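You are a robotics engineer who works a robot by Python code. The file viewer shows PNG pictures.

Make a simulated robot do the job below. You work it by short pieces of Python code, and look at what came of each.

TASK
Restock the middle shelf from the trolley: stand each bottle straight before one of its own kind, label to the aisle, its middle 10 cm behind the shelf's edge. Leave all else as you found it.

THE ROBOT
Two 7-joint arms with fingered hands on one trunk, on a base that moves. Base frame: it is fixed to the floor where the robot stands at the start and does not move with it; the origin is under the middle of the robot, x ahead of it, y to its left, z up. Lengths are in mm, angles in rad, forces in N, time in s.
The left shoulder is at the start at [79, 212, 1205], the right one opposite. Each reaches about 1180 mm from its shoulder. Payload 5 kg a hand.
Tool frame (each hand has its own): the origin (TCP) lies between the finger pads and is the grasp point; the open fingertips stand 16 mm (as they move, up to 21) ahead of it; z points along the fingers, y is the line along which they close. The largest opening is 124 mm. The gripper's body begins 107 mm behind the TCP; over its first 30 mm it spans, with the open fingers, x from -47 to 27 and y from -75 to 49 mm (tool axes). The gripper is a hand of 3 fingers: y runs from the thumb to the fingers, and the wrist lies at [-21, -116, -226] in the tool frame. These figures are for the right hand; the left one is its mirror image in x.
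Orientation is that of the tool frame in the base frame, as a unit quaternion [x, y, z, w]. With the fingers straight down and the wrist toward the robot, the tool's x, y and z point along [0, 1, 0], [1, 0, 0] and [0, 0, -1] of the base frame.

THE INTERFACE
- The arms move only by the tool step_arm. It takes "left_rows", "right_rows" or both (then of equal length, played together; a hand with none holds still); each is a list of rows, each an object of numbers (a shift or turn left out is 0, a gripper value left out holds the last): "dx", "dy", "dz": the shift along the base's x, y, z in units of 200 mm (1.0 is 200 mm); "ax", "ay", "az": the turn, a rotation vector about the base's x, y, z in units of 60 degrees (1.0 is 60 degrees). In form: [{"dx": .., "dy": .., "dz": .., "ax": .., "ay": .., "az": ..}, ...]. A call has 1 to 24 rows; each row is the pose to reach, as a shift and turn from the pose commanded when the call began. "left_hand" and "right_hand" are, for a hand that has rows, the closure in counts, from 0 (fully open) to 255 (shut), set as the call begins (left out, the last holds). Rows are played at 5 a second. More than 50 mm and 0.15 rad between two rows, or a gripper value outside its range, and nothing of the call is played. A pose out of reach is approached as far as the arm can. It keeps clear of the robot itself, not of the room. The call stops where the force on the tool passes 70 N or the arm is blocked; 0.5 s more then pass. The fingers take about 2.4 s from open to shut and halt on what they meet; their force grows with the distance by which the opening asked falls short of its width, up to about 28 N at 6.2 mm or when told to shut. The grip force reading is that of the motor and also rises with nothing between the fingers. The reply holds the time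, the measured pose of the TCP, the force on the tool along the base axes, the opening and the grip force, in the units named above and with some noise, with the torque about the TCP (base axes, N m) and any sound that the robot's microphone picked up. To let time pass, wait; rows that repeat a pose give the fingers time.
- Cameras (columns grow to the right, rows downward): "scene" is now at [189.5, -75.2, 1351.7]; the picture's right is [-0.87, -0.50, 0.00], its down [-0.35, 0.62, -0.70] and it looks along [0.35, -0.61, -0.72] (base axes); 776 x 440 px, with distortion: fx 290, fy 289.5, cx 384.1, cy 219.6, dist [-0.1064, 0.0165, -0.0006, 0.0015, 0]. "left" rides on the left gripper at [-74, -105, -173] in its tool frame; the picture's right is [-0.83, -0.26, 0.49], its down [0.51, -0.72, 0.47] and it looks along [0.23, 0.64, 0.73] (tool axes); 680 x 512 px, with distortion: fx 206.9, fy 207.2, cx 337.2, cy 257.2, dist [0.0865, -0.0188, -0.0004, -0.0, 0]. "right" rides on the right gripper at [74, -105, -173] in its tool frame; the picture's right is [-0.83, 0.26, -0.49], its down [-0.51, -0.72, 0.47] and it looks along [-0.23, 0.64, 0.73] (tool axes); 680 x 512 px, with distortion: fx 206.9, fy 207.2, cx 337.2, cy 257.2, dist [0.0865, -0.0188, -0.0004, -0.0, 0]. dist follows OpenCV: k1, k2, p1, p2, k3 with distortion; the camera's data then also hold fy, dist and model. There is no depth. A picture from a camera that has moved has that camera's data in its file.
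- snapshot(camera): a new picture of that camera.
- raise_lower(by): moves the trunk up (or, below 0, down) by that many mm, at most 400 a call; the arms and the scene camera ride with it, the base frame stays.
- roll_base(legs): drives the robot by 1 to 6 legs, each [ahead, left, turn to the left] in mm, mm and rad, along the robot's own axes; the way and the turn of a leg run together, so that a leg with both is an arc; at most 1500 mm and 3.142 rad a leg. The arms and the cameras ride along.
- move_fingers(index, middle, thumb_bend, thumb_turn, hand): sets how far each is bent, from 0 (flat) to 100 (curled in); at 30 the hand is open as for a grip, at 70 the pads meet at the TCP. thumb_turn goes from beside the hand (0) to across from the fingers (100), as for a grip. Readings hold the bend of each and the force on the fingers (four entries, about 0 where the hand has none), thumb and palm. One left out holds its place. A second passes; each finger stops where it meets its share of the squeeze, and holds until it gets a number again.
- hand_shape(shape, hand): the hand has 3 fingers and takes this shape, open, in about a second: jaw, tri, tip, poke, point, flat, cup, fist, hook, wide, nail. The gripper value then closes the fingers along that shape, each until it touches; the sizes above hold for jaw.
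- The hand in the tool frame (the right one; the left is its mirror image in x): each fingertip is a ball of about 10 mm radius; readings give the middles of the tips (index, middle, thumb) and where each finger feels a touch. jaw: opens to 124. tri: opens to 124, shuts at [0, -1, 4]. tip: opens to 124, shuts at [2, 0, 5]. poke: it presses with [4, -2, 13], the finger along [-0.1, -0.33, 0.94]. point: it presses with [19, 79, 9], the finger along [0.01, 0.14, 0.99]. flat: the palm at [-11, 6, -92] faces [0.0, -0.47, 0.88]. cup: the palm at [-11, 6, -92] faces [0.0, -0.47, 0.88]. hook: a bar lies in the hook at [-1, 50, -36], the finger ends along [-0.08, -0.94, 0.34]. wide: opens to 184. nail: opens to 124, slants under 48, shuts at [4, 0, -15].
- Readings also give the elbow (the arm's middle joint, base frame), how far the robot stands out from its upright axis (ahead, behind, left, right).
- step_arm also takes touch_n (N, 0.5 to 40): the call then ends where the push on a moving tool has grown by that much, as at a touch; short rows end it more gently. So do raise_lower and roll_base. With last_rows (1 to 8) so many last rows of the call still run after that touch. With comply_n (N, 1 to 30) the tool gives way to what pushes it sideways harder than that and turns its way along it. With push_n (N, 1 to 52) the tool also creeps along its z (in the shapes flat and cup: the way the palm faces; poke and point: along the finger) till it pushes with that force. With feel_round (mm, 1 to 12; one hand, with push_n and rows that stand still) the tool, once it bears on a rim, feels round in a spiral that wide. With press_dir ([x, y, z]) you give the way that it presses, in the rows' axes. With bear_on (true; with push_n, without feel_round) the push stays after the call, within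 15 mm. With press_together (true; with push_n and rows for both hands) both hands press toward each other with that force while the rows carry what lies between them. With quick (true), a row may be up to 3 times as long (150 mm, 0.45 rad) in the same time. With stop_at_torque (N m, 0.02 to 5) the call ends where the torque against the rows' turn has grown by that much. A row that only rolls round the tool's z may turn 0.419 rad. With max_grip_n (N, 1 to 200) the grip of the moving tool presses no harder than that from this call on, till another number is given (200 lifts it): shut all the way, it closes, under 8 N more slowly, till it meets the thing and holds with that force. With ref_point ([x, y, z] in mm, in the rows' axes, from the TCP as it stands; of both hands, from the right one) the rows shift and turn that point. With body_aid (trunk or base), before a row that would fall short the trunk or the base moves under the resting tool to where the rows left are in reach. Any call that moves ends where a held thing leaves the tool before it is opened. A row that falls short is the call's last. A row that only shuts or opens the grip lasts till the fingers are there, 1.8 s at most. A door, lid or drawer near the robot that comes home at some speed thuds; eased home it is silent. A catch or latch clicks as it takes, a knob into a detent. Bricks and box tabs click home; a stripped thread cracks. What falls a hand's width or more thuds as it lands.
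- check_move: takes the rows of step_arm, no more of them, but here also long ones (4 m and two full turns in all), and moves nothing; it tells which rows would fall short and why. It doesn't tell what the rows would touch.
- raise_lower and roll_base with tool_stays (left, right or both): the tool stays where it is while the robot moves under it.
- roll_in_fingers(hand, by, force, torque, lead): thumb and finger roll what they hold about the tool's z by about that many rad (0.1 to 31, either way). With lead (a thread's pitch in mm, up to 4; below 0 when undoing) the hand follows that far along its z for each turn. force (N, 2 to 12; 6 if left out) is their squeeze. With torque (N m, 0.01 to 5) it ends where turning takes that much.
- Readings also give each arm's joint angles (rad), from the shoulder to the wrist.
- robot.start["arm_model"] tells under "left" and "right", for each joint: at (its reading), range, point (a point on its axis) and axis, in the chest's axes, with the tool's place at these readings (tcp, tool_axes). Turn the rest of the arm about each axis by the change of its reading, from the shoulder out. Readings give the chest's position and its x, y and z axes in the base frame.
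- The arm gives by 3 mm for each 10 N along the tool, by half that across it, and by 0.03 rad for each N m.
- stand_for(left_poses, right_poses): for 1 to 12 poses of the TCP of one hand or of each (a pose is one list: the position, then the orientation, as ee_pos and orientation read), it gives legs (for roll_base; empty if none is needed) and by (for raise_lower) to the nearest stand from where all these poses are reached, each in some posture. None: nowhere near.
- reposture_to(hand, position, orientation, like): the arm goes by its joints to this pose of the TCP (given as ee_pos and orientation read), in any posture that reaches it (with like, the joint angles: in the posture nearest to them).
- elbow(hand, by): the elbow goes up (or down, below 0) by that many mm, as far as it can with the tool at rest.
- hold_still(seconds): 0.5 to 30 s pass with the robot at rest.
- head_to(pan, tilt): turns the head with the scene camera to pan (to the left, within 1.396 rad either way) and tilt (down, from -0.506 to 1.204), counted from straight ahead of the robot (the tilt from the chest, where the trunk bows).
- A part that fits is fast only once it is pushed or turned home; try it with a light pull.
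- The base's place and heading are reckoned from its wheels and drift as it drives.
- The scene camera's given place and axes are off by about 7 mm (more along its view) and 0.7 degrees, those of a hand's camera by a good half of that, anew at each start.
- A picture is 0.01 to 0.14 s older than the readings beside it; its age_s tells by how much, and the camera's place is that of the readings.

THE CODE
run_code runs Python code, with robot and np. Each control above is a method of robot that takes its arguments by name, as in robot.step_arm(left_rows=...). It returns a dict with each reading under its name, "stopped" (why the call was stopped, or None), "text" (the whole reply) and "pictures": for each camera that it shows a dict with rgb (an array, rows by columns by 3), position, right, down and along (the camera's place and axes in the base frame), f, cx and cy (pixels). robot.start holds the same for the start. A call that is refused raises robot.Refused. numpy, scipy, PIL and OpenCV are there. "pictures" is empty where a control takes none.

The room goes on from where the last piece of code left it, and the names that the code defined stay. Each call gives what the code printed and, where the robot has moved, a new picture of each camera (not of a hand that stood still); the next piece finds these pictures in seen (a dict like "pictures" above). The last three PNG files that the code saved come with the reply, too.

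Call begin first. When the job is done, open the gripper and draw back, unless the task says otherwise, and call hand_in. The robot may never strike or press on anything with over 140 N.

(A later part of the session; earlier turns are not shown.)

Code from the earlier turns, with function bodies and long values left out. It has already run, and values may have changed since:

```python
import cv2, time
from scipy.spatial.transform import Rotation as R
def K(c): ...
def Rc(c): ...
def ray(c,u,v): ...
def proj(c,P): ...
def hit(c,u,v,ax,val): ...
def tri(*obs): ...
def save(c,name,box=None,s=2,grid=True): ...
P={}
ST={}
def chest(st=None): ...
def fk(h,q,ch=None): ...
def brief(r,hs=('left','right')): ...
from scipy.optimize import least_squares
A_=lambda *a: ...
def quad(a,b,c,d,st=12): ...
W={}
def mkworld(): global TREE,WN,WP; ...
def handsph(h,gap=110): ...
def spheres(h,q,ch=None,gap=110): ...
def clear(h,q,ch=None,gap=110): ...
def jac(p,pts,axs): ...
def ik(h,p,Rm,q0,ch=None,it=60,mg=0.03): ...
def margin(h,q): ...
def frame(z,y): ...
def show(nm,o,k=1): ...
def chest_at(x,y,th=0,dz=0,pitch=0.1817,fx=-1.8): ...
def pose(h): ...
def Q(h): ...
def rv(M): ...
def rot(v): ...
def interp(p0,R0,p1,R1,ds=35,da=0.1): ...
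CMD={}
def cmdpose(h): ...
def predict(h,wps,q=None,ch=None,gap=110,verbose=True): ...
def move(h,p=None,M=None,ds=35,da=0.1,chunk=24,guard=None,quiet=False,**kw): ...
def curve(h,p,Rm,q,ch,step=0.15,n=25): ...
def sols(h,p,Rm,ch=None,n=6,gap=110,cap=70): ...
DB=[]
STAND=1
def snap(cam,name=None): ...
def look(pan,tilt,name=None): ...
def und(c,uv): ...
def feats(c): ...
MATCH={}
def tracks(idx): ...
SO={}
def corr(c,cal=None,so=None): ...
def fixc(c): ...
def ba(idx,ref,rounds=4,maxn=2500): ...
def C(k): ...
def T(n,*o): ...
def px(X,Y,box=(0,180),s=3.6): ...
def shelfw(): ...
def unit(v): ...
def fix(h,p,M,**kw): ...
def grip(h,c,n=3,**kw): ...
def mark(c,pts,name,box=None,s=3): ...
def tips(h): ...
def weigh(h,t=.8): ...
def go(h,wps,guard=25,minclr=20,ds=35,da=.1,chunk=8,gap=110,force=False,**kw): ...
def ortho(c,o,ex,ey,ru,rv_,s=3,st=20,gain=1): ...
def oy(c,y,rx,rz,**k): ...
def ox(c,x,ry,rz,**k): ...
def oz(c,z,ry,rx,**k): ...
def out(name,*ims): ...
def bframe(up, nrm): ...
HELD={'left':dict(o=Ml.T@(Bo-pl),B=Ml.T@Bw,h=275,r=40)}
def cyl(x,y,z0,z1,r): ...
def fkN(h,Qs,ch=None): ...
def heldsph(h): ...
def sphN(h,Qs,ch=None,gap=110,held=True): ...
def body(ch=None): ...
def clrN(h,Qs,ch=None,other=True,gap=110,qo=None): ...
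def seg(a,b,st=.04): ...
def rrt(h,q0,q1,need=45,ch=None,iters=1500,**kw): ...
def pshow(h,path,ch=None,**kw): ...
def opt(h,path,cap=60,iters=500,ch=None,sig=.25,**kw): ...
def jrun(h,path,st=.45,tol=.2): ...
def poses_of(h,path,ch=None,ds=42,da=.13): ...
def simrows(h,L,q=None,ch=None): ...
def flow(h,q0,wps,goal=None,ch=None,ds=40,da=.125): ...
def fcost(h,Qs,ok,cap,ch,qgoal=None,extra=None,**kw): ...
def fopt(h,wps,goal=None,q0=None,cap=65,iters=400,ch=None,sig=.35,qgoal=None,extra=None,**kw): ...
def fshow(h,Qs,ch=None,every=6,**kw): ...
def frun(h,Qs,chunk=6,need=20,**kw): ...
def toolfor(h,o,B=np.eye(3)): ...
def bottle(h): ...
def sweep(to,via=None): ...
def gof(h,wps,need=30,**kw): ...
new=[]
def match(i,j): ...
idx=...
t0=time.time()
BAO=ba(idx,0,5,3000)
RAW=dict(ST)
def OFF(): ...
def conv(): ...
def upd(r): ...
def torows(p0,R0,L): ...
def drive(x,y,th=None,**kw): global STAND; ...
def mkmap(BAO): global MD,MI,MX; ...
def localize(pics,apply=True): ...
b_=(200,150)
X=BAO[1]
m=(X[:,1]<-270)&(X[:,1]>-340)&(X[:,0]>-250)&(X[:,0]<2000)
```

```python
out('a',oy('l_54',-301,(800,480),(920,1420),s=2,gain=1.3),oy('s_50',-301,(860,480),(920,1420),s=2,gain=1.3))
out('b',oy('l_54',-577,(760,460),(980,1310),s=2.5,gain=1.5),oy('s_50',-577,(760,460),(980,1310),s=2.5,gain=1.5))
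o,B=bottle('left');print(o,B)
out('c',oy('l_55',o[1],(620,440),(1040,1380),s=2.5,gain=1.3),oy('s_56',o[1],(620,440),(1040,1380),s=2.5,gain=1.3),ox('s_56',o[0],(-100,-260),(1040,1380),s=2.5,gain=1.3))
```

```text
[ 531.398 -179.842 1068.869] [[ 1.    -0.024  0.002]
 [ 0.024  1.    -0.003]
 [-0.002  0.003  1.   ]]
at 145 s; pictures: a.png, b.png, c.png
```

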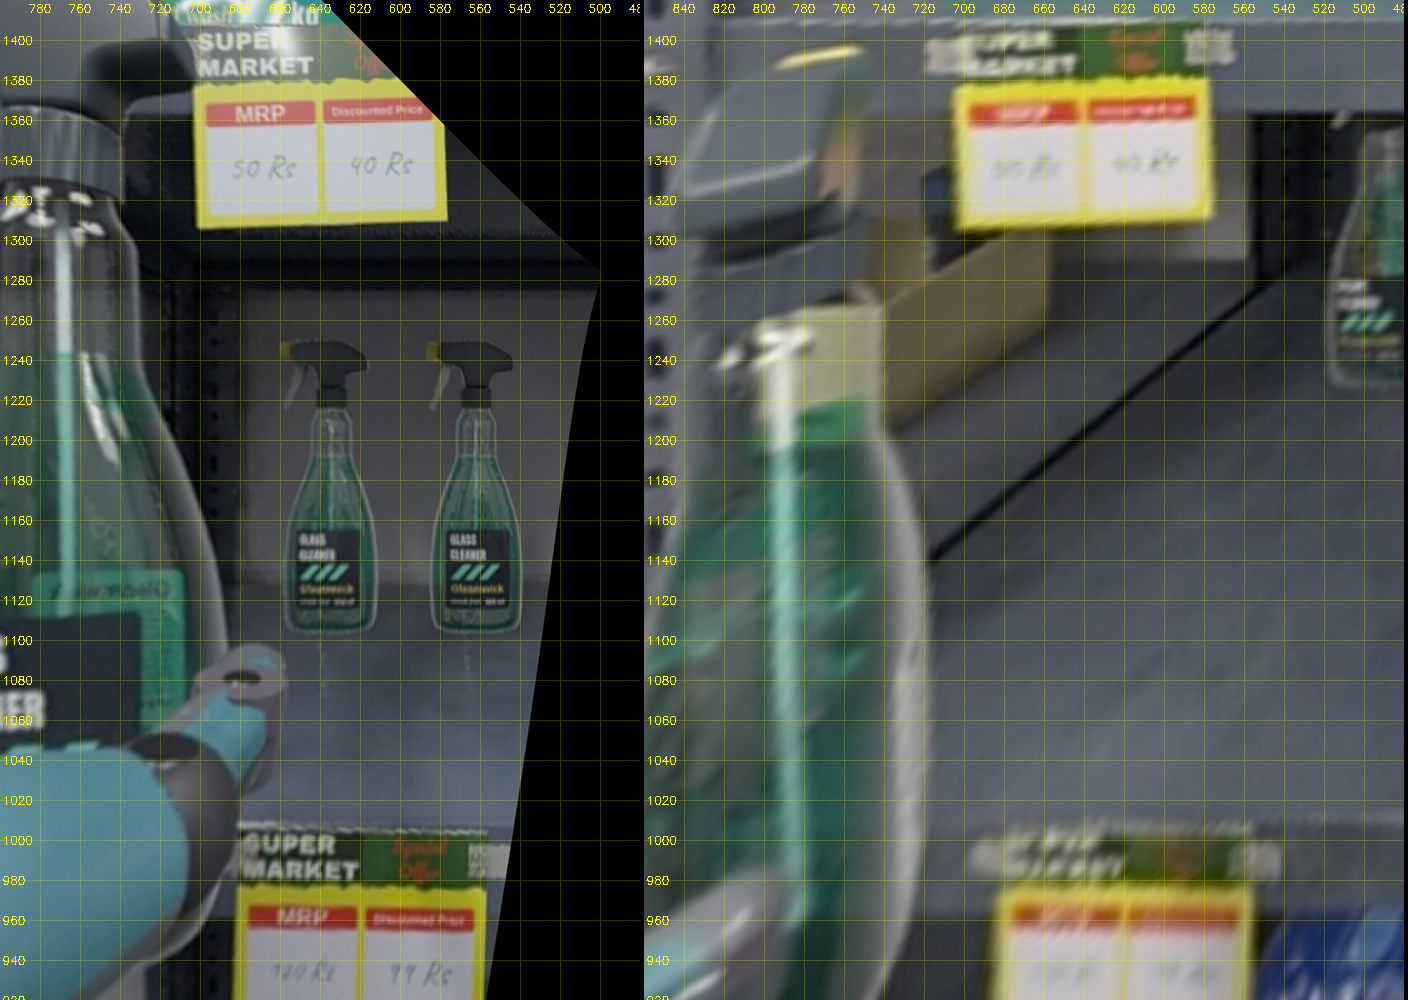

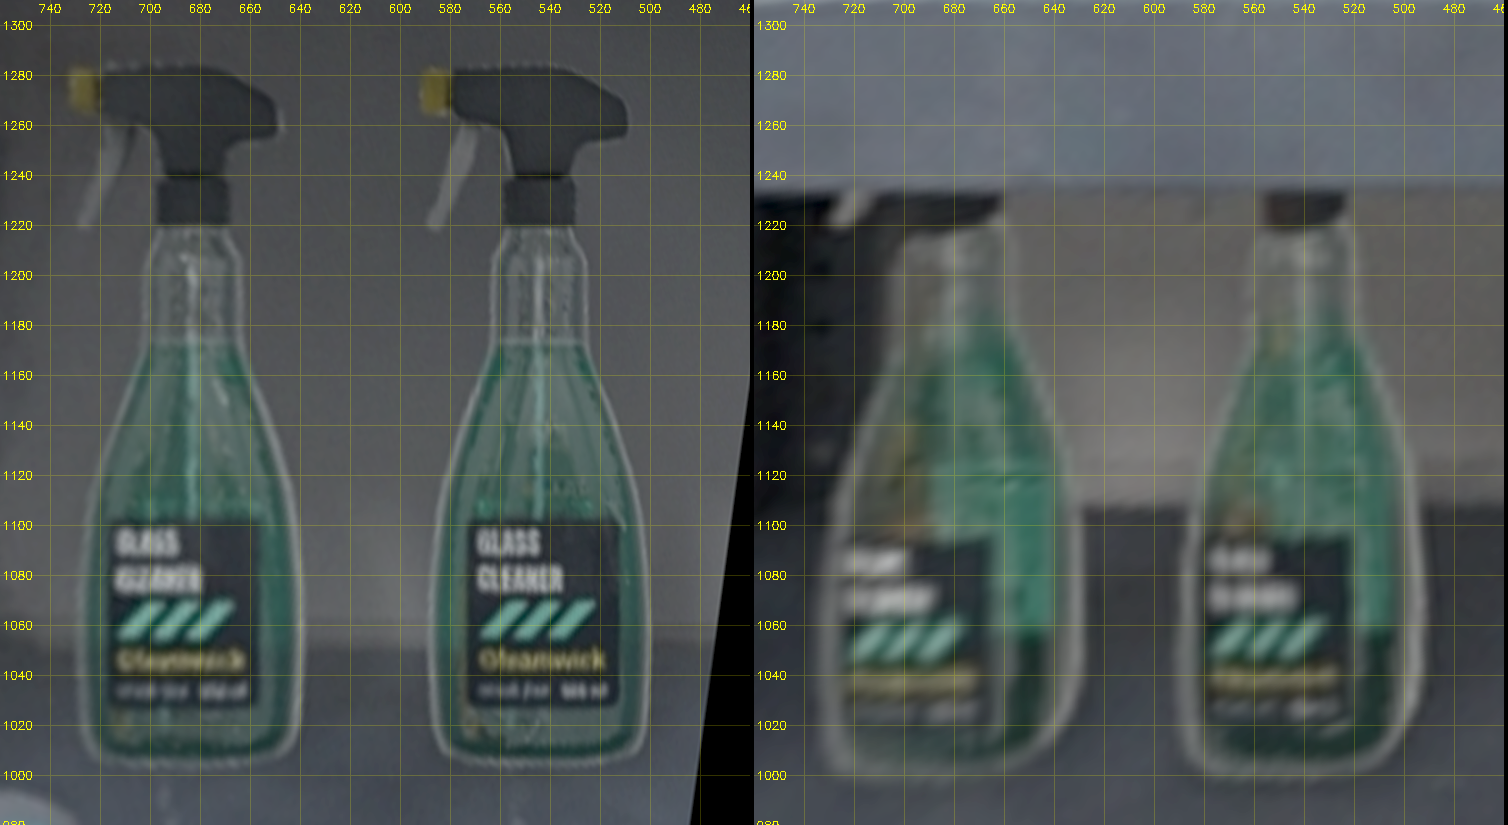

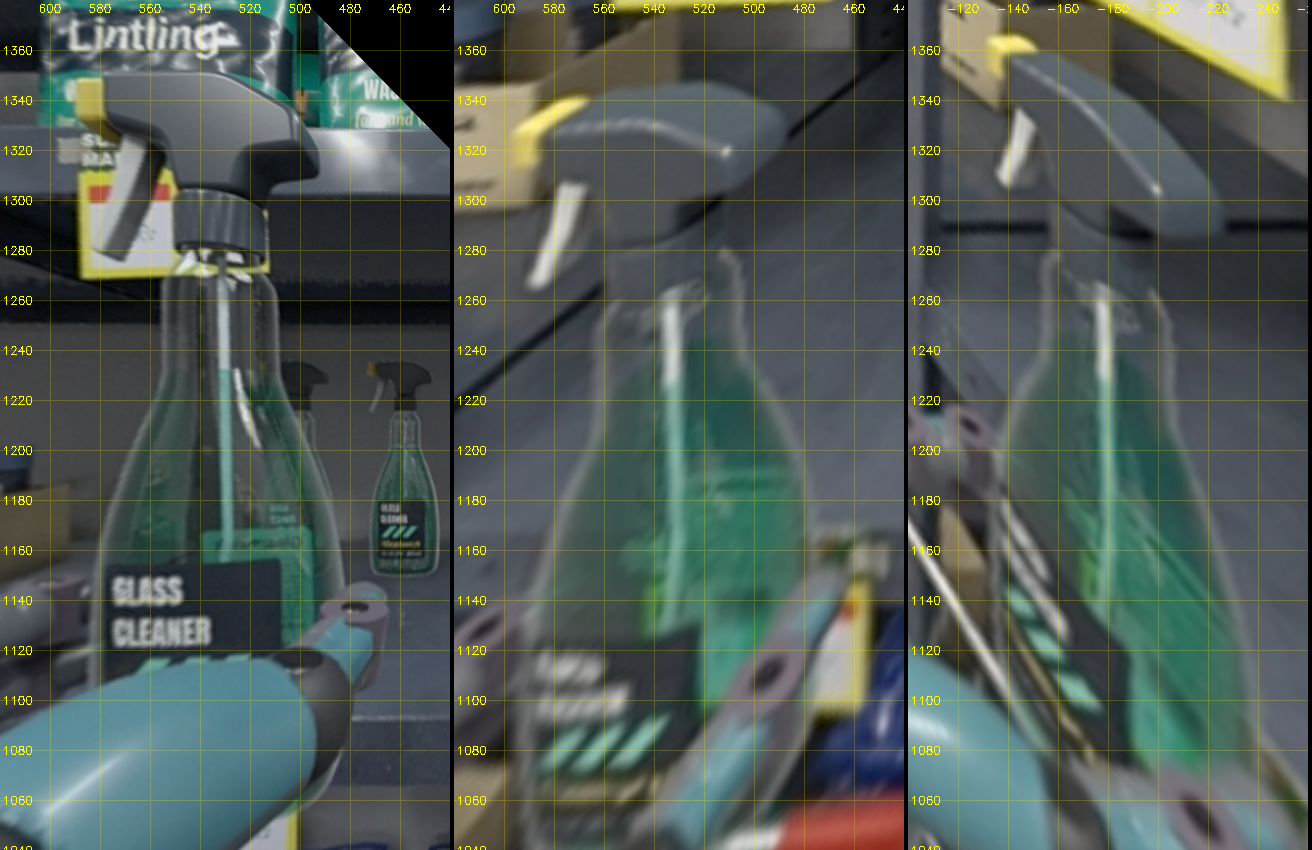

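```python
out('a',oz('r_45',1368,(380,270),(600,730),s=5,st=10),oz('r_46',1368,(380,270),(600,730),s=5,st=10),oz('sh4',1368,(380,270),(600,730),s=5,st=10))
print(np.abs(P['lh4']['rgb'][150:230,490:590].astype(int)-P['l_55']['rgb'][150:230,490:590]).mean())
out('b',cv2.resize(P['lh4']['rgb'][130:380,290:610],None,fx=2.4,fy=2.4),cv2.resize(P['l_55']['rgb'][130:380,290:610],None,fx=2.4,fy=2.4))
```

```text
35.32445833333333
at 145 s; pictures: a.png, b.png
```

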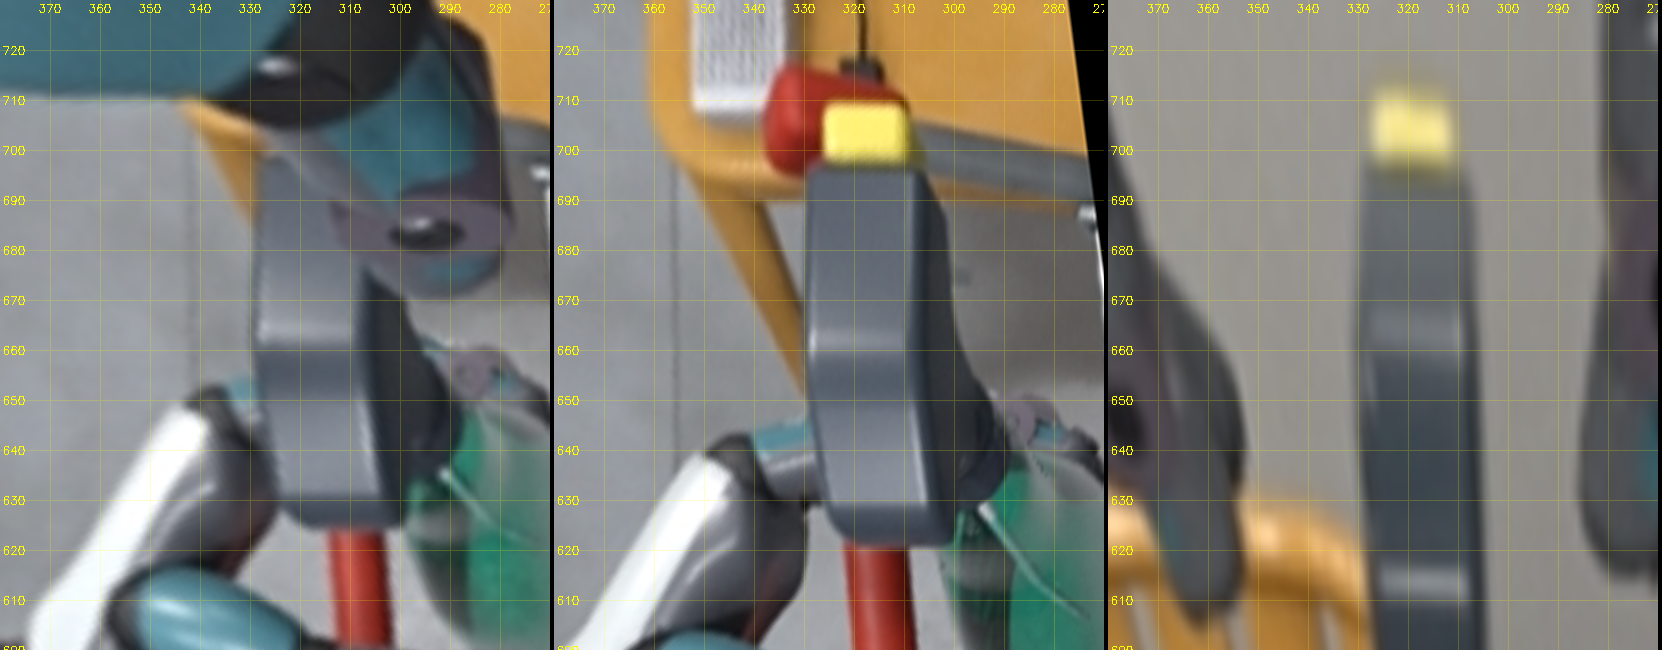

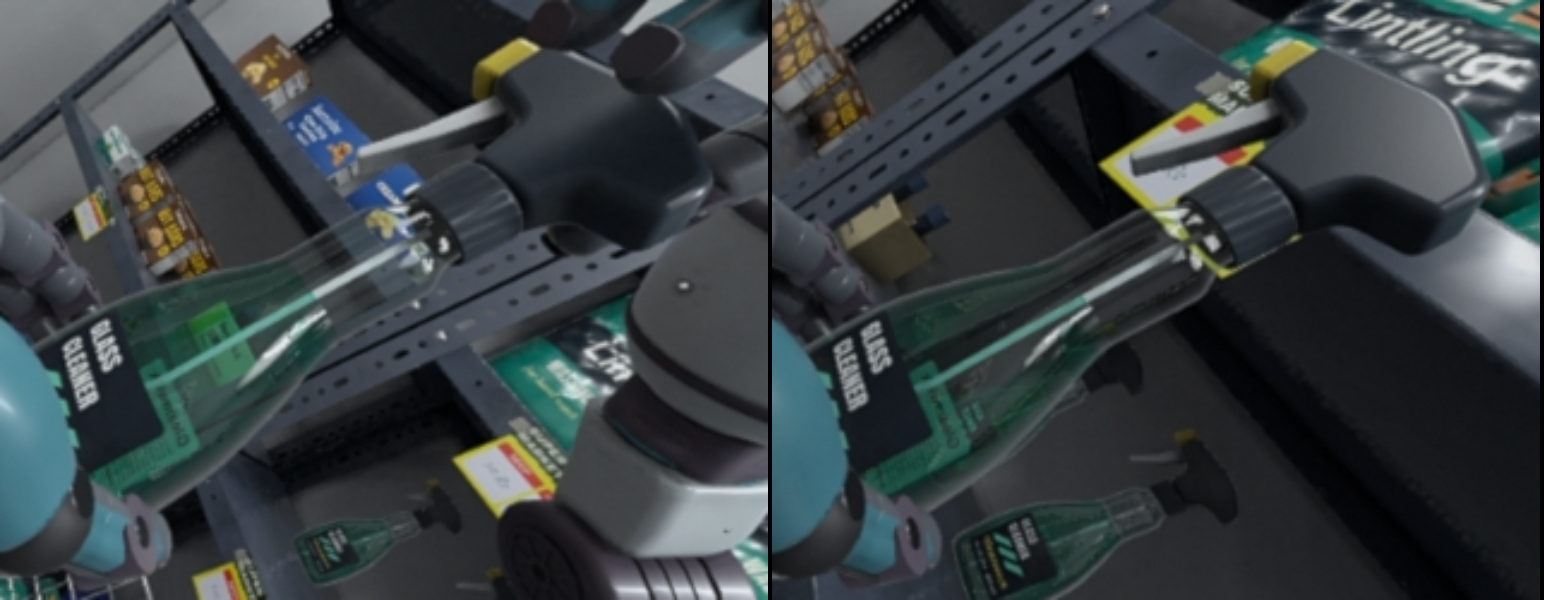

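```python
YE=-302;ZS=1010;shelfw()
W['up']=np.vstack([quad((-230,YE,1364),(1800,YE,1364),(1800,-650,1364),(-230,-650,1364),15),quad((-230,YE,1364),(1800,YE,1364),(1800,YE-10,1800),(-230,YE-10,1800),15),
  quad((575,YE,1364),(703,YE,1364),(703,YE,1306),(575,YE,1306)),quad((-90,YE,1364),(35,YE,1364),(35,YE,1306),(-90,YE,1306))])
W['back']=np.vstack([cyl(x,-575,1010,1290,r_) for x,r_ in((684,42),(544,42),(368,33),(234,33),(33,42),(-118,42))]);mkworld()
def yedge(x): return -306+0.007*x
BS=rot([0,0,0.007])
HELD['left']['r']=30
def tb(x,y,z): return toolfor('left',(x,y,z),BS)
xs=683;ys=yedge(xs)-100
gof('left',[tb(505,-230,1045),tb(505,ys,1040),tb(xs,ys,1035),tb(xs,ys,1025)],need=10,ds=20,gap=90)
a=snap('left');b=look(0.1,0.65)
out('a',oy(a,ys,(780,580),(990,1330),s=2.5,gain=1.3),oy(b,ys,(780,580),(990,1330),s=2.5,gain=1.3))
print(bottle('left'))
```

```text
plan ok True clr 12 margin 0.13 q [ 1.22  0.55 -1.5   1.7   2.59  1.05  0.17] elb [ 707.  239. 1152.]
t 152.6 stopped None base [132.5, 214.4, -0.7948] chest [127.5, 215.8, 1369.4] trunk [-549.0, 14.0]
left [682.2, -398.4, 1090.5] [-0.4984, -0.5, 0.5024, -0.4991] F [-0.7, 0.1, -4.4] T [0.01, 0.03, -0.01] gap 78.2 gf 28.6 ff [17.6, 10.1, 0.0, 0.0, 27.6, 0.0] 
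   q [1.215, 0.548, -1.501, 1.702, 2.576, 1.051, 0.176] elb [705.4, 239.5, 1151.0]
   clr 36 hand-mid
(array([ 682.323, -401.263, 1023.79 ]), array([[ 1.   , -0.008, -0.002],
       [ 0.008,  1.   ,  0.005],
       [ 0.002, -0.005,  1.   ]]))
at 154 s; pictures: scene, left, a.png
```

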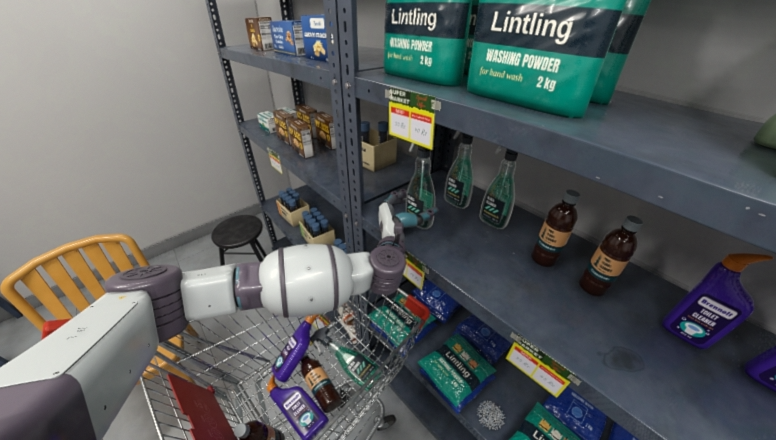

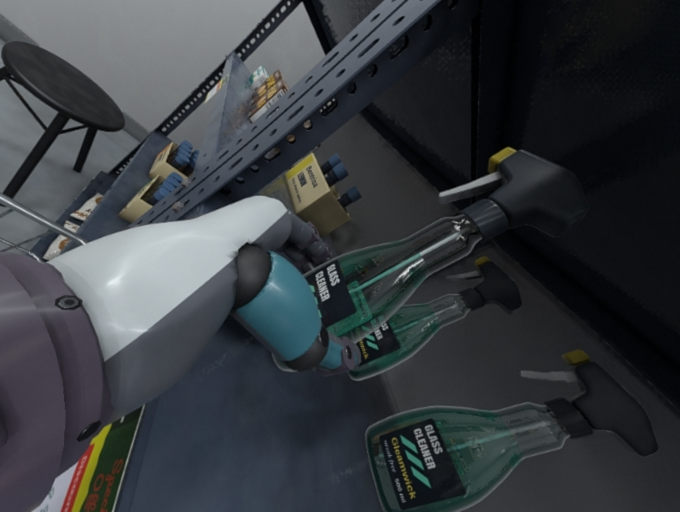

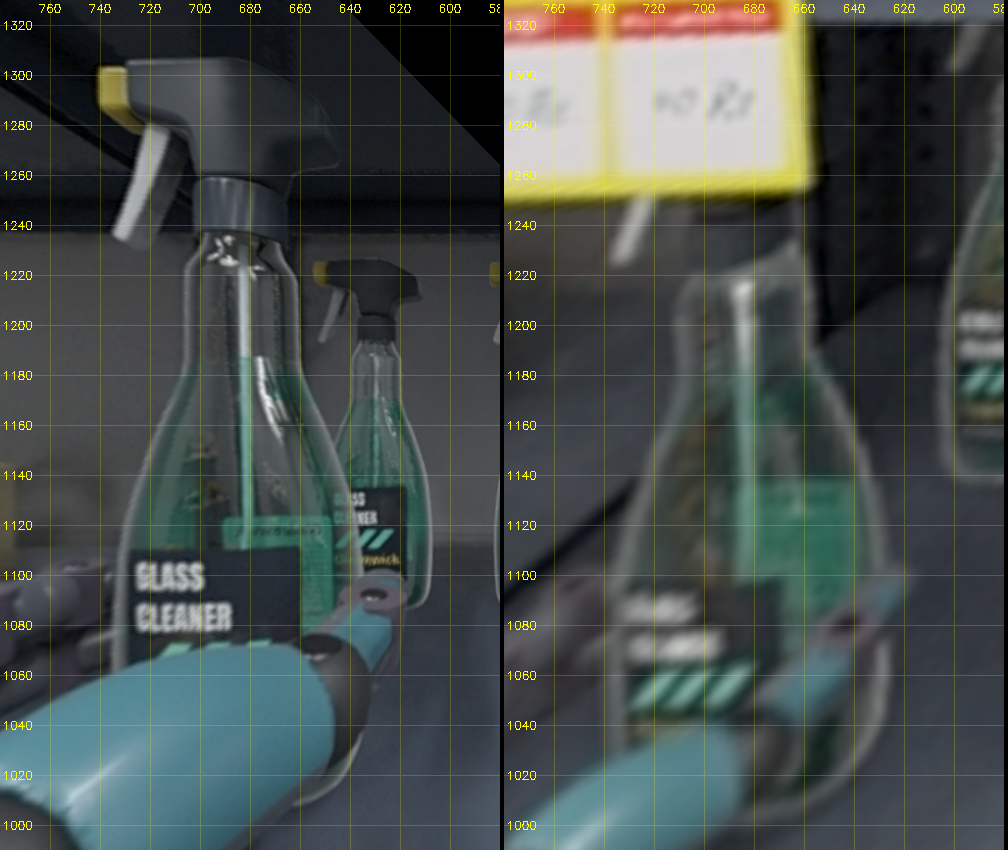

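```python
def setdown(h,maxd=22,tn=4,step=2):
    r=upd(robot.step_arm(**{h+'_rows':[dict(dz=-(k+1)*step/200) for k in range(int(maxd/step))]},touch_n=tn));CMD.pop(h,None)
    print('stopped:',r['stopped']);weigh(h,.6);o,B=bottle(h);print('base',o.round(1),'tilt',rv(B).round(3));return r
weigh('left',.6)
setdown('left')
```

```text
left F [0.5, -0.4, -5.6] T [0.01, -0.01, 0.02] gap 78.2 ff [17.6, 10.1, 0.0, 0.1, 27.6, 0.0] [682.2, -398.3, 1090.0]
stopped: stopped in row 10 (left hand): the force on the tool changed by as much as was asked; the commanded pose now lies on the row's line, as far along as the tool got
left F [-0.4, -0.4, -2.9] T [0.02, -0.06, -0.02] gap 77.9 ff [17.8, 9.4, 0.0, 0.0, 27.2, 0.0] [681.0, -397.9, 1078.5]
base [ 681.5 -400.8 1012.3] tilt [-0.004 -0.007  0.005]
at 157 s; pictures: scene, left
```

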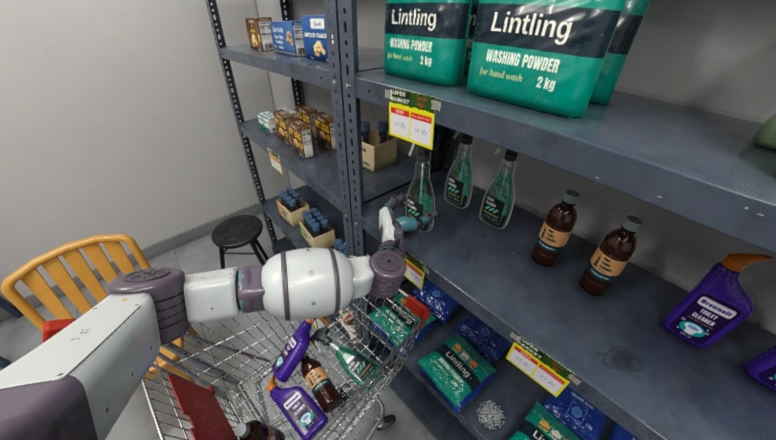

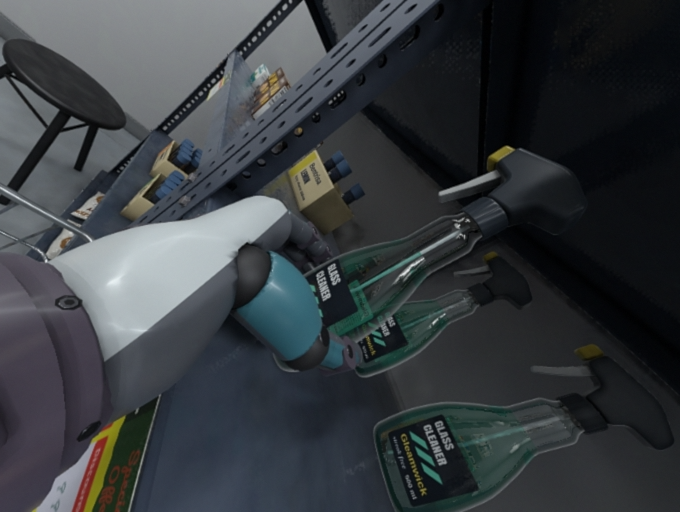

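```python
upd(robot.step_arm(left_rows=[dict(dz=-1/200)]*2));weigh('left',.6)
grip('left',80,n=2);grip('left',55,n=2);grip('left',10,n=3)
a=snap('left')
p,M=pose('left');HELD.pop('left');CMD.clear()
move('left',p+A_(0,60,3),M,ds=12,touch_n=4)
gof('left',[(p+A_(0,200,40),M)],ds=25)
robot.hold_still(seconds=.5)
a=snap('left');b=look(0.1,0.65)
out('a',oy(a,ys,(780,580),(990,1330),s=2.5,gain=1.3),oy(b,ys,(780,580),(990,1330),s=2.5,gain=1.3))
```

```text
left F [-1.2, -0.8, 0.4] T [-0.01, -0.02, -0.04] gap 77.9 ff [17.2, 9.6, 0.0, 0.0, 28.3, 0.1] [681.1, -397.6, 1078.5]
t 160.5 stopped None base [132.5, 214.4, -0.7948] chest [126.0, 217.1, 1370.7] trunk [-550.0, 14.0]
left [681.2, -397.8, 1078.6] [-0.4977, -0.5003, 0.5027, -0.4993] F [0.0, -0.8, 0.8] T [0.01, 0.0, 0.0] gap 85.8 gf 0.0 ff [0.1, 0.1, 0.1, 0.0, 0.1, 0.0] 
   q [1.201, 0.541, -1.51, 1.679, 2.553, 1.045, 0.199] elb [704.4, 237.9, 1145.0]
   tips [[-7.8, 51.2, 4.7], [15.5, 53.5, 5.3], [0.3, -55.3, 3.4]]
["left joints allow a turn about the tool's z of: [6.283, -0.349]"]
t 161.5 stopped None base [132.5, 214.4, -0.7948] chest [125.9, 217.0, 1370.6] trunk [-550.0, 14.0]
left [681.1, -397.8, 1078.6] [-0.4977, -0.5003, 0.5027, -0.4993] F [-0.5, 0.3, -0.4] T [0.03, -0.03, 0.01] gap 96.0 gf 0.1 ff [0.0, 0.0, 0.0, 0.1, 0.0, 0.0] 
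   q [1.203, 0.541, -1.51, 1.679, 2.553, 1.045, 0.199] elb [704.4, 237.9, 1145.0]
   tips [[-7.4, 58.1, 4.4], [15.9, 56.8, 4.8], [-0.2, -60.5, 3.2]]
["left joints allow a turn about the tool's z of: [6.283, -0.349]"]
t 163.1 stopped None base [132.5, 214.4, -0.7948] chest [125.9, 217.0, 1370.6] trunk [-550.0, 14.0]
left [681.1, -397.8, 1078.7] [-0.4977, -0.5003, 0.5027, -0.4993] F [0.9, 0.1, -0.7] T [-0.06, 0.02, 0.0] gap 116.7 gf 0.1 ff [0.0, 0.1, 0.0, 0.1, 0.0, 0.0] 
   q [1.203, 0.541, -1.51, 1.679, 2.553, 1.045, 0.199] elb [704.4, 237.9, 1145.0]
   tips [[-8.5, 69.1, 4.9], [15.5, 69.2, 5.6], [-0.1, -69.8, 3.0]]
["left joints allow a turn about the tool's z of: [6.283, -0.349]"]
t 166.1 stopped None base [132.5, 214.4, -0.7948] chest [126.2, 216.7, 1370.3] trunk [-550.0, 14.0]
left [681.0, -339.1, 1079.6] [-0.4977, -0.5003, 0.5027, -0.4993] F [0.2, -0.5, 0.2] T [-0.01, -0.03, -0.01] gap 116.7 gf 0.0 ff [0.1, 0.0, 0.1, 0.0, 0.0, 0.1] 
   q [1.173, 0.658, -1.515, 1.824, 2.532, 1.079, 0.197] elb [716.0, 293.4, 1151.6]
   clr 33 hand-post
plan ok True clr 33 margin 0.33 q [ 1.14  0.95 -1.52  2.15  2.51  1.12  0.2 ] elb [ 732.  427. 1192.]
t 167.8 stopped None base [132.5, 214.3, -0.7948] chest [126.1, 216.3, 1370.6] trunk [-550.0, 14.0]
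left [681.2, -198.1, 1116.2] [-0.4977, -0.5013, 0.5027, -0.4983] F [0.6, -1.3, 0.6] T [0.0, -0.01, 0.02] gap 116.7 gf 0.0 ff [0.1, 0.1, 0.0, 0.0, 0.1, 0.1] 
   q [1.133, 0.948, -1.52, 2.147, 2.508, 1.119, 0.201] elb [732.9, 430.4, 1190.9]
   clr 71 upper-handle
at 169 s; pictures: scene, left, a.png
```

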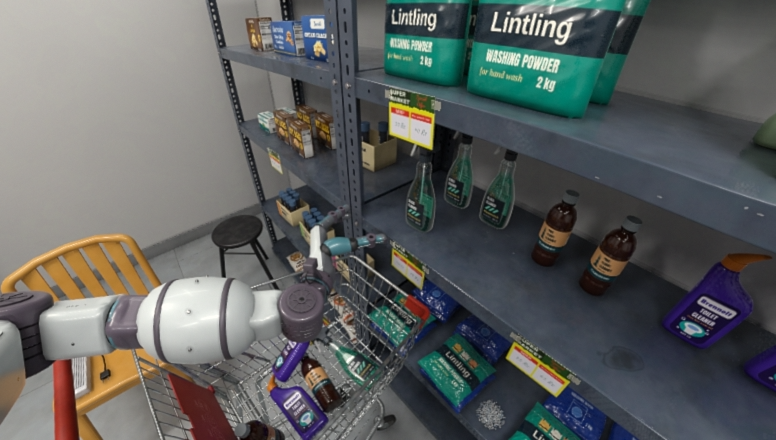

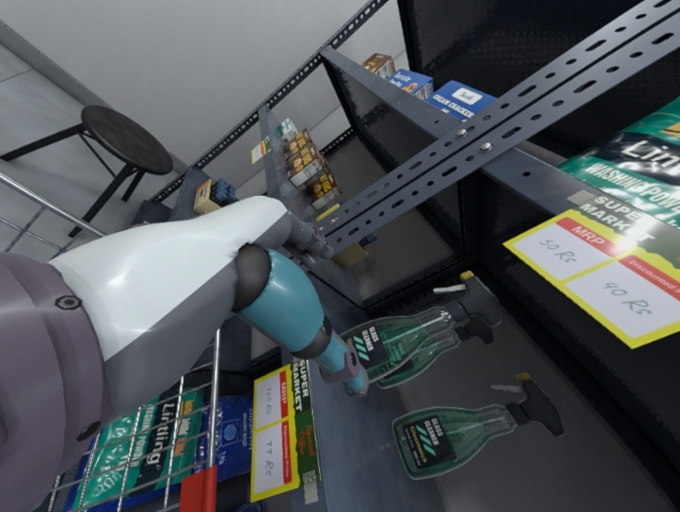

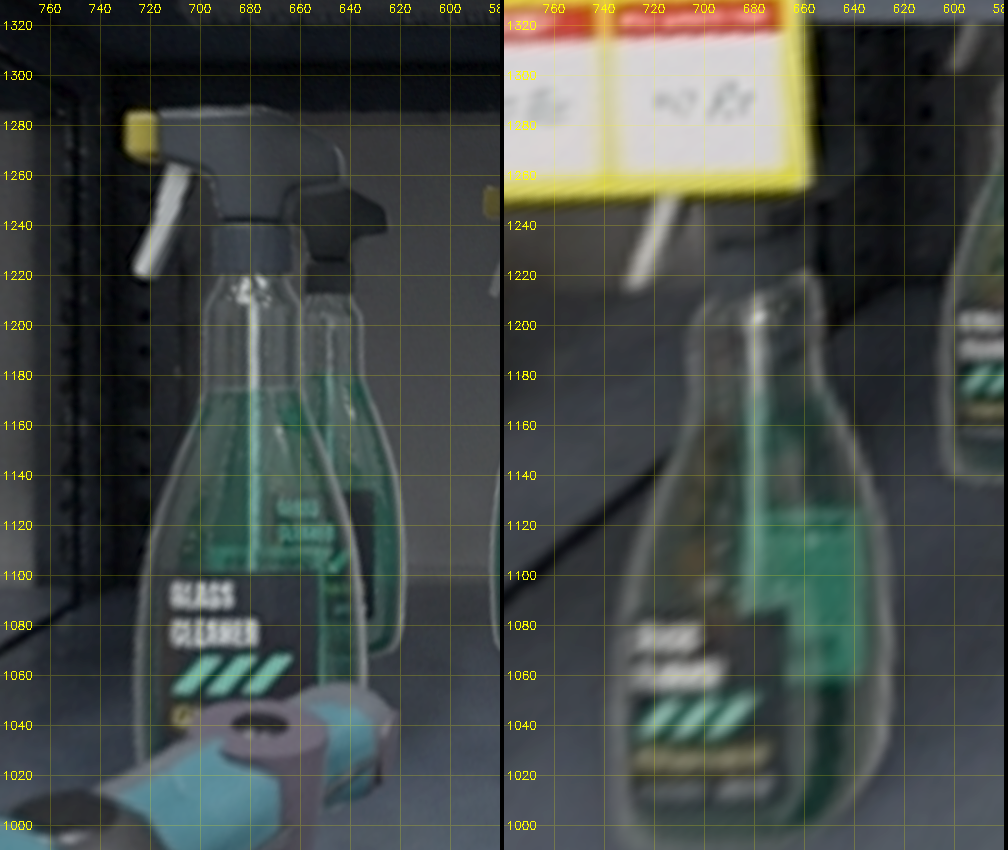

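```python
W['G2']=cyl(680,-401,1010,1285,42);mkworld()
Ma=frame((0,0,-1),(0,-1,0))
pv=A_(680,-20,900)
o=sols('left',pv,Ma,n=8);show('view',o,4)
show('G1',sols('left',(610,-100,615),Ma,n=8),4)
for wp in([[(A_(680,-60,1100),rot([0,0,-np.pi/2])@frame((0,0,-1),(1,0,0)))]],):
    pass
cur=pose('left')
mid=(A_(660,-50,1050),frame((0,0,-1),(1,0,0)))
for wps in([(pv,Ma)],[mid,(pv,Ma)],[(A_(700,-80,1100),frame((0,-.5,-1),(1,-1,0))),(pv,Ma)]):
    Qs,ok=flow('left',Q('left'),[],wps);print(ok);fshow('left',Qs,every=4)
```

```text
view clr 81 fore-handle (hand 165 hand-far) q [ 0.95  1.16 -1.19  2.05  1.05 -0.75  0.14] elb [ 711.  529. 1218.]
view clr 150 fore-handle (hand 164 hand-far) q [ 1.67  1.14 -2.05  2.05  0.99 -0.49  0.42] elb [ 751.  484. 1334.]
view clr 166 fore-handle (hand 165 hand-far) q [ 1.81  1.1  -2.22  2.05 -2.2   0.42 -2.63] elb [ 756.  468. 1360.]
view clr 215 fore-far (hand 165 hand-far) q [-0.95  2.35  0.33  2.05 -0.07 -0.21  1.79] elb [ 756.  349. 1485.]
G1 clr 75 upper-handle (hand 21 hand-front) q [ 1.16  0.71 -1.95  1.54  0.28 -0.32  1.  ] elb [ 715.  327. 1144.]
G1 clr 109 fore-near (hand 21 hand-front) q [ 1.46  0.53 -2.46  1.54  2.76  0.34 -1.12] elb [ 729.  223. 1220.]
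False
0 clr 71 [ 1.13  0.95 -1.52  2.15  2.51  1.12  0.2 ] tcp [ 680. -198. 1117.] elb [ 731.  427. 1191.]
4 clr 97 [ 1.23  1.13 -1.65  2.13  2.43  0.71 -0.01] tcp [ 680. -156. 1066.] elb [ 733.  495. 1247.]
8 clr 104 [ 1.42  1.21 -1.81  2.08  2.51  0.35 -0.38] tcp [ 680. -114. 1015.] elb [ 733.  522. 1293.]
12 clr 157 [ 1.9   1.14 -2.34  2.05  2.81  0.18 -0.89] tcp [680. -72. 964.] elb [ 752.  485. 1375.]
16 clr 159 [ 2.    1.01 -2.57  2.    2.86  0.13 -1.25] tcp [684. -36. 898.] elb [ 762.  433. 1406.]
17 clr 160 [ 1.97  1.   -2.57  1.99  2.86  0.13 -1.36] tcp [685. -27. 879.] elb [ 763.  429. 1399.]
min clr 71 at 0 minmargin 0.00 maxstep 0.16
False
0 clr 71 [ 1.13  0.95 -1.52  2.15  2.51  1.12  0.2 ] tcp [ 680. -198. 1117.] elb [ 731.  427. 1191.]
4 clr 164 [ 2.    0.95 -2.47  2.3   2.86  1.26  0.21] tcp [ 713. -118. 1097.] elb [ 766.  403. 1415.]
8 clr 227 [-1.15  0.04  2.33  2.51  2.86 -0.5  -0.88] tcp [ 534.  492. 1564.] elb [  -5.  717. 1277.]
12 clr 169 [-1.11  2.33  1.02  2.27  0.93 -1.54  2.39] tcp [ 662.  -61. 1055.] elb [ 764.  333. 1446.]
16 clr 176 [-1.11  2.28  0.91  2.29  0.78 -1.36  2.05] tcp [ 665.  -43. 1015.] elb [ 765.  359. 1439.]
20 clr 159 [-1.12  2.16  0.79  2.26  0.56 -0.96  1.66] tcp [671. -34. 969.] elb [ 763.  415. 1422.]
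24 clr 157 [-1.08  2.15  0.63  2.14  0.53 -0.5   1.25] tcp [677. -25. 923.] elb [ 761.  427. 1425.]
26 clr 165 [-1.04  2.21  0.51  2.05  0.54 -0.25  1.08] tcp [680. -20. 900.] elb [ 763.  401. 1441.]
min clr 71 at 0 minmargin 0.00 maxstep 3.59
False
0 clr 71 [ 1.13  0.95 -1.52  2.15  2.51  1.12  0.2 ] tcp [ 680. -198. 1117.] elb [ 731.  427. 1191.]
4 clr 123 [ 1.33  1.13 -1.64  2.25  2.78  0.92 -0.27] tcp [ 687. -155. 1111.] elb [ 740.  487. 1268.]
8 clr 150 [ 2.2   1.04 -2.57  2.29  2.86  0.85 -0.32] tcp [ 695. -111. 1098.] elb [ 751.  455. 1454.]
12 clr 179 [ 2.17  1.14 -2.57  2.28  2.86  0.69 -0.8 ] tcp [ 699.  -69. 1052.] elb [ 744.  497. 1430.]
16 clr 166 [ 2.07  1.1  -2.57  2.13  2.86  0.33 -1.14] tcp [689. -44. 955.] elb [ 752.  475. 1414.]
19 clr 160 [ 1.97  1.   -2.57  1.99  2.86  0.13 -1.36] tcp [685. -27. 879.] elb [ 763.  429. 1399.]
min clr 71 at 0 minmargin 0.00 maxstep 0.57
at 169 s; pictures: none, as the robot has not moved
```

```python
qg=A_(1.3,1.15,-1.62,2.05,1.05,-0.62,0.27)
t0=time.time()
Qs,ok,wps,best=fopt('left',[A_(1.25,1.2,-1.5,2.1,1.6,.7,.2),qg],goal=[(pv,Ma)],qgoal=qg,iters=250)
print(time.time()-t0,best,ok);fshow('left',Qs,every=3)
```

```text
16.45426917076111 3.2613360695755538 True
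0 clr 71 [ 1.13  0.95 -1.52  2.15  2.51  1.12  0.2 ] tcp [ 680. -198. 1117.] elb [ 731.  427. 1191.]
3 clr 96 [ 1.19  1.04 -1.55  2.17  2.26  0.79  0.26] tcp [ 629. -194. 1159.] elb [ 736.  461. 1224.]
6 clr 113 [ 1.23  1.12 -1.57  2.17  2.07  0.44  0.38] tcp [ 584. -173. 1142.] elb [ 735.  490. 1248.]
9 clr 113 [ 1.24  1.18 -1.55  2.15  1.89  0.08  0.52] tcp [ 562. -133. 1091.] elb [ 729.  516. 1263.]
12 clr 106 [ 1.21  1.25 -1.5   2.14  1.84 -0.28  0.52] tcp [ 562.  -72. 1033.] elb [ 720.  544. 1274.]
15 clr 117 [ 1.27  1.23 -1.53  2.09  1.66 -0.42  0.41] tcp [598. -56. 993.] elb [ 725.  535. 1280.]
18 clr 123 [ 1.31  1.21 -1.56  2.06  1.42 -0.52  0.33] tcp [633. -41. 953.] elb [ 730.  525. 1281.]
21 clr 121 [ 1.31  1.19 -1.6   2.05  1.14 -0.6   0.27] tcp [668. -25. 913.] elb [ 733.  515. 1277.]
22 clr 118 [ 1.31  1.18 -1.61  2.05  1.04 -0.62  0.26] tcp [680. -20. 900.] elb [ 733.  512. 1274.]
min clr 71 at 0 minmargin 0.33 maxstep 0.12
at 169 s; pictures: none, as the robot has not moved
```

```python
if frun('left',Qs):
    robot.hold_still(seconds=.5);snap('left','la')
    if gof('left',[((760,-50,830),Ma)]):
        robot.hold_still(seconds=.5);snap('left','lb')
    if gof('left',[((640,-90,780),Ma)]):
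        robot.hold_still(seconds=.5);snap('left','lc')
    look(0.45,1.0,'sa')
    out('a',oz('la',625,(180,-220),(480,880),s=2,gain=1.2),oz('lb',625,(180,-220),(480,880),s=2,gain=1.2))
    save(P['lb'],'b',(300,200,680,512),4)
    save(P['lc'],'c',(300,200,680,512),4)
```

```text
t 175.7 stopped None base [132.5, 214.4, -0.7948] chest [125.8, 217.2, 1371.6] trunk [-550.0, 14.0]
left [680.7, -19.3, 901.1] [1.0, -0.0014, 0.0, 0.001] F [-0.2, 0.3, -0.3] T [-0.03, 0.02, 0.03] gap 116.7 gf 0.1 ff [0.0, 0.0, 0.1, 0.0, 0.0, 0.0] 
   q [1.297, 1.183, -1.604, 2.049, 1.045, -0.623, 0.248] elb [733.1, 512.5, 1274.8]
   clr [118.] dq [-0.01  0.    0.01 -0.    0.01  0.   -0.01]
plan ok True clr 76 margin 0.46 q [ 1.29  1.06 -1.65  1.74  1.26 -0.5  -0.02] elb [ 742.  462. 1249.]
t 177.4 stopped None base [132.6, 214.3, -0.7948] chest [128.2, 216.1, 1370.0] trunk [-550.0, 14.0]
left [760.5, -50.9, 831.7] [1.0, -0.0014, -0.002, 0.001] F [0.0, -0.6, -1.0] T [0.01, 0.02, 0.01] gap 116.7 gf 0.0 ff [0.0, 0.0, 0.0, 0.0, 0.0, 0.1] 
   q [1.304, 1.068, -1.66, 1.747, 1.278, -0.497, -0.035] elb [744.3, 461.7, 1248.8]
   clr 73 hand-far
plan ok True clr 68 margin 0.65 q [ 1.14  0.94 -1.6   1.86  0.77 -0.58  0.44] elb [ 732.  424. 1187.]
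t 179.7 stopped None base [132.5, 214.4, -0.7948] chest [126.8, 216.3, 1370.2] trunk [-550.0, 14.0]
left [641.4, -90.4, 781.2] [1.0, -0.0014, 0.0, 0.0] F [0.2, 0.2, 0.1] T [-0.01, 0.02, 0.01] gap 116.7 gf 0.0 ff [0.0, 0.1, 0.0, 0.1, 0.0, 0.0] 
   q [1.127, 0.941, -1.587, 1.854, 0.782, -0.578, 0.421] elb [726.8, 422.3, 1184.1]
   clr 66 upper-handle
at 181 s; pictures: scene, left, a.png, b.png, c.png
```

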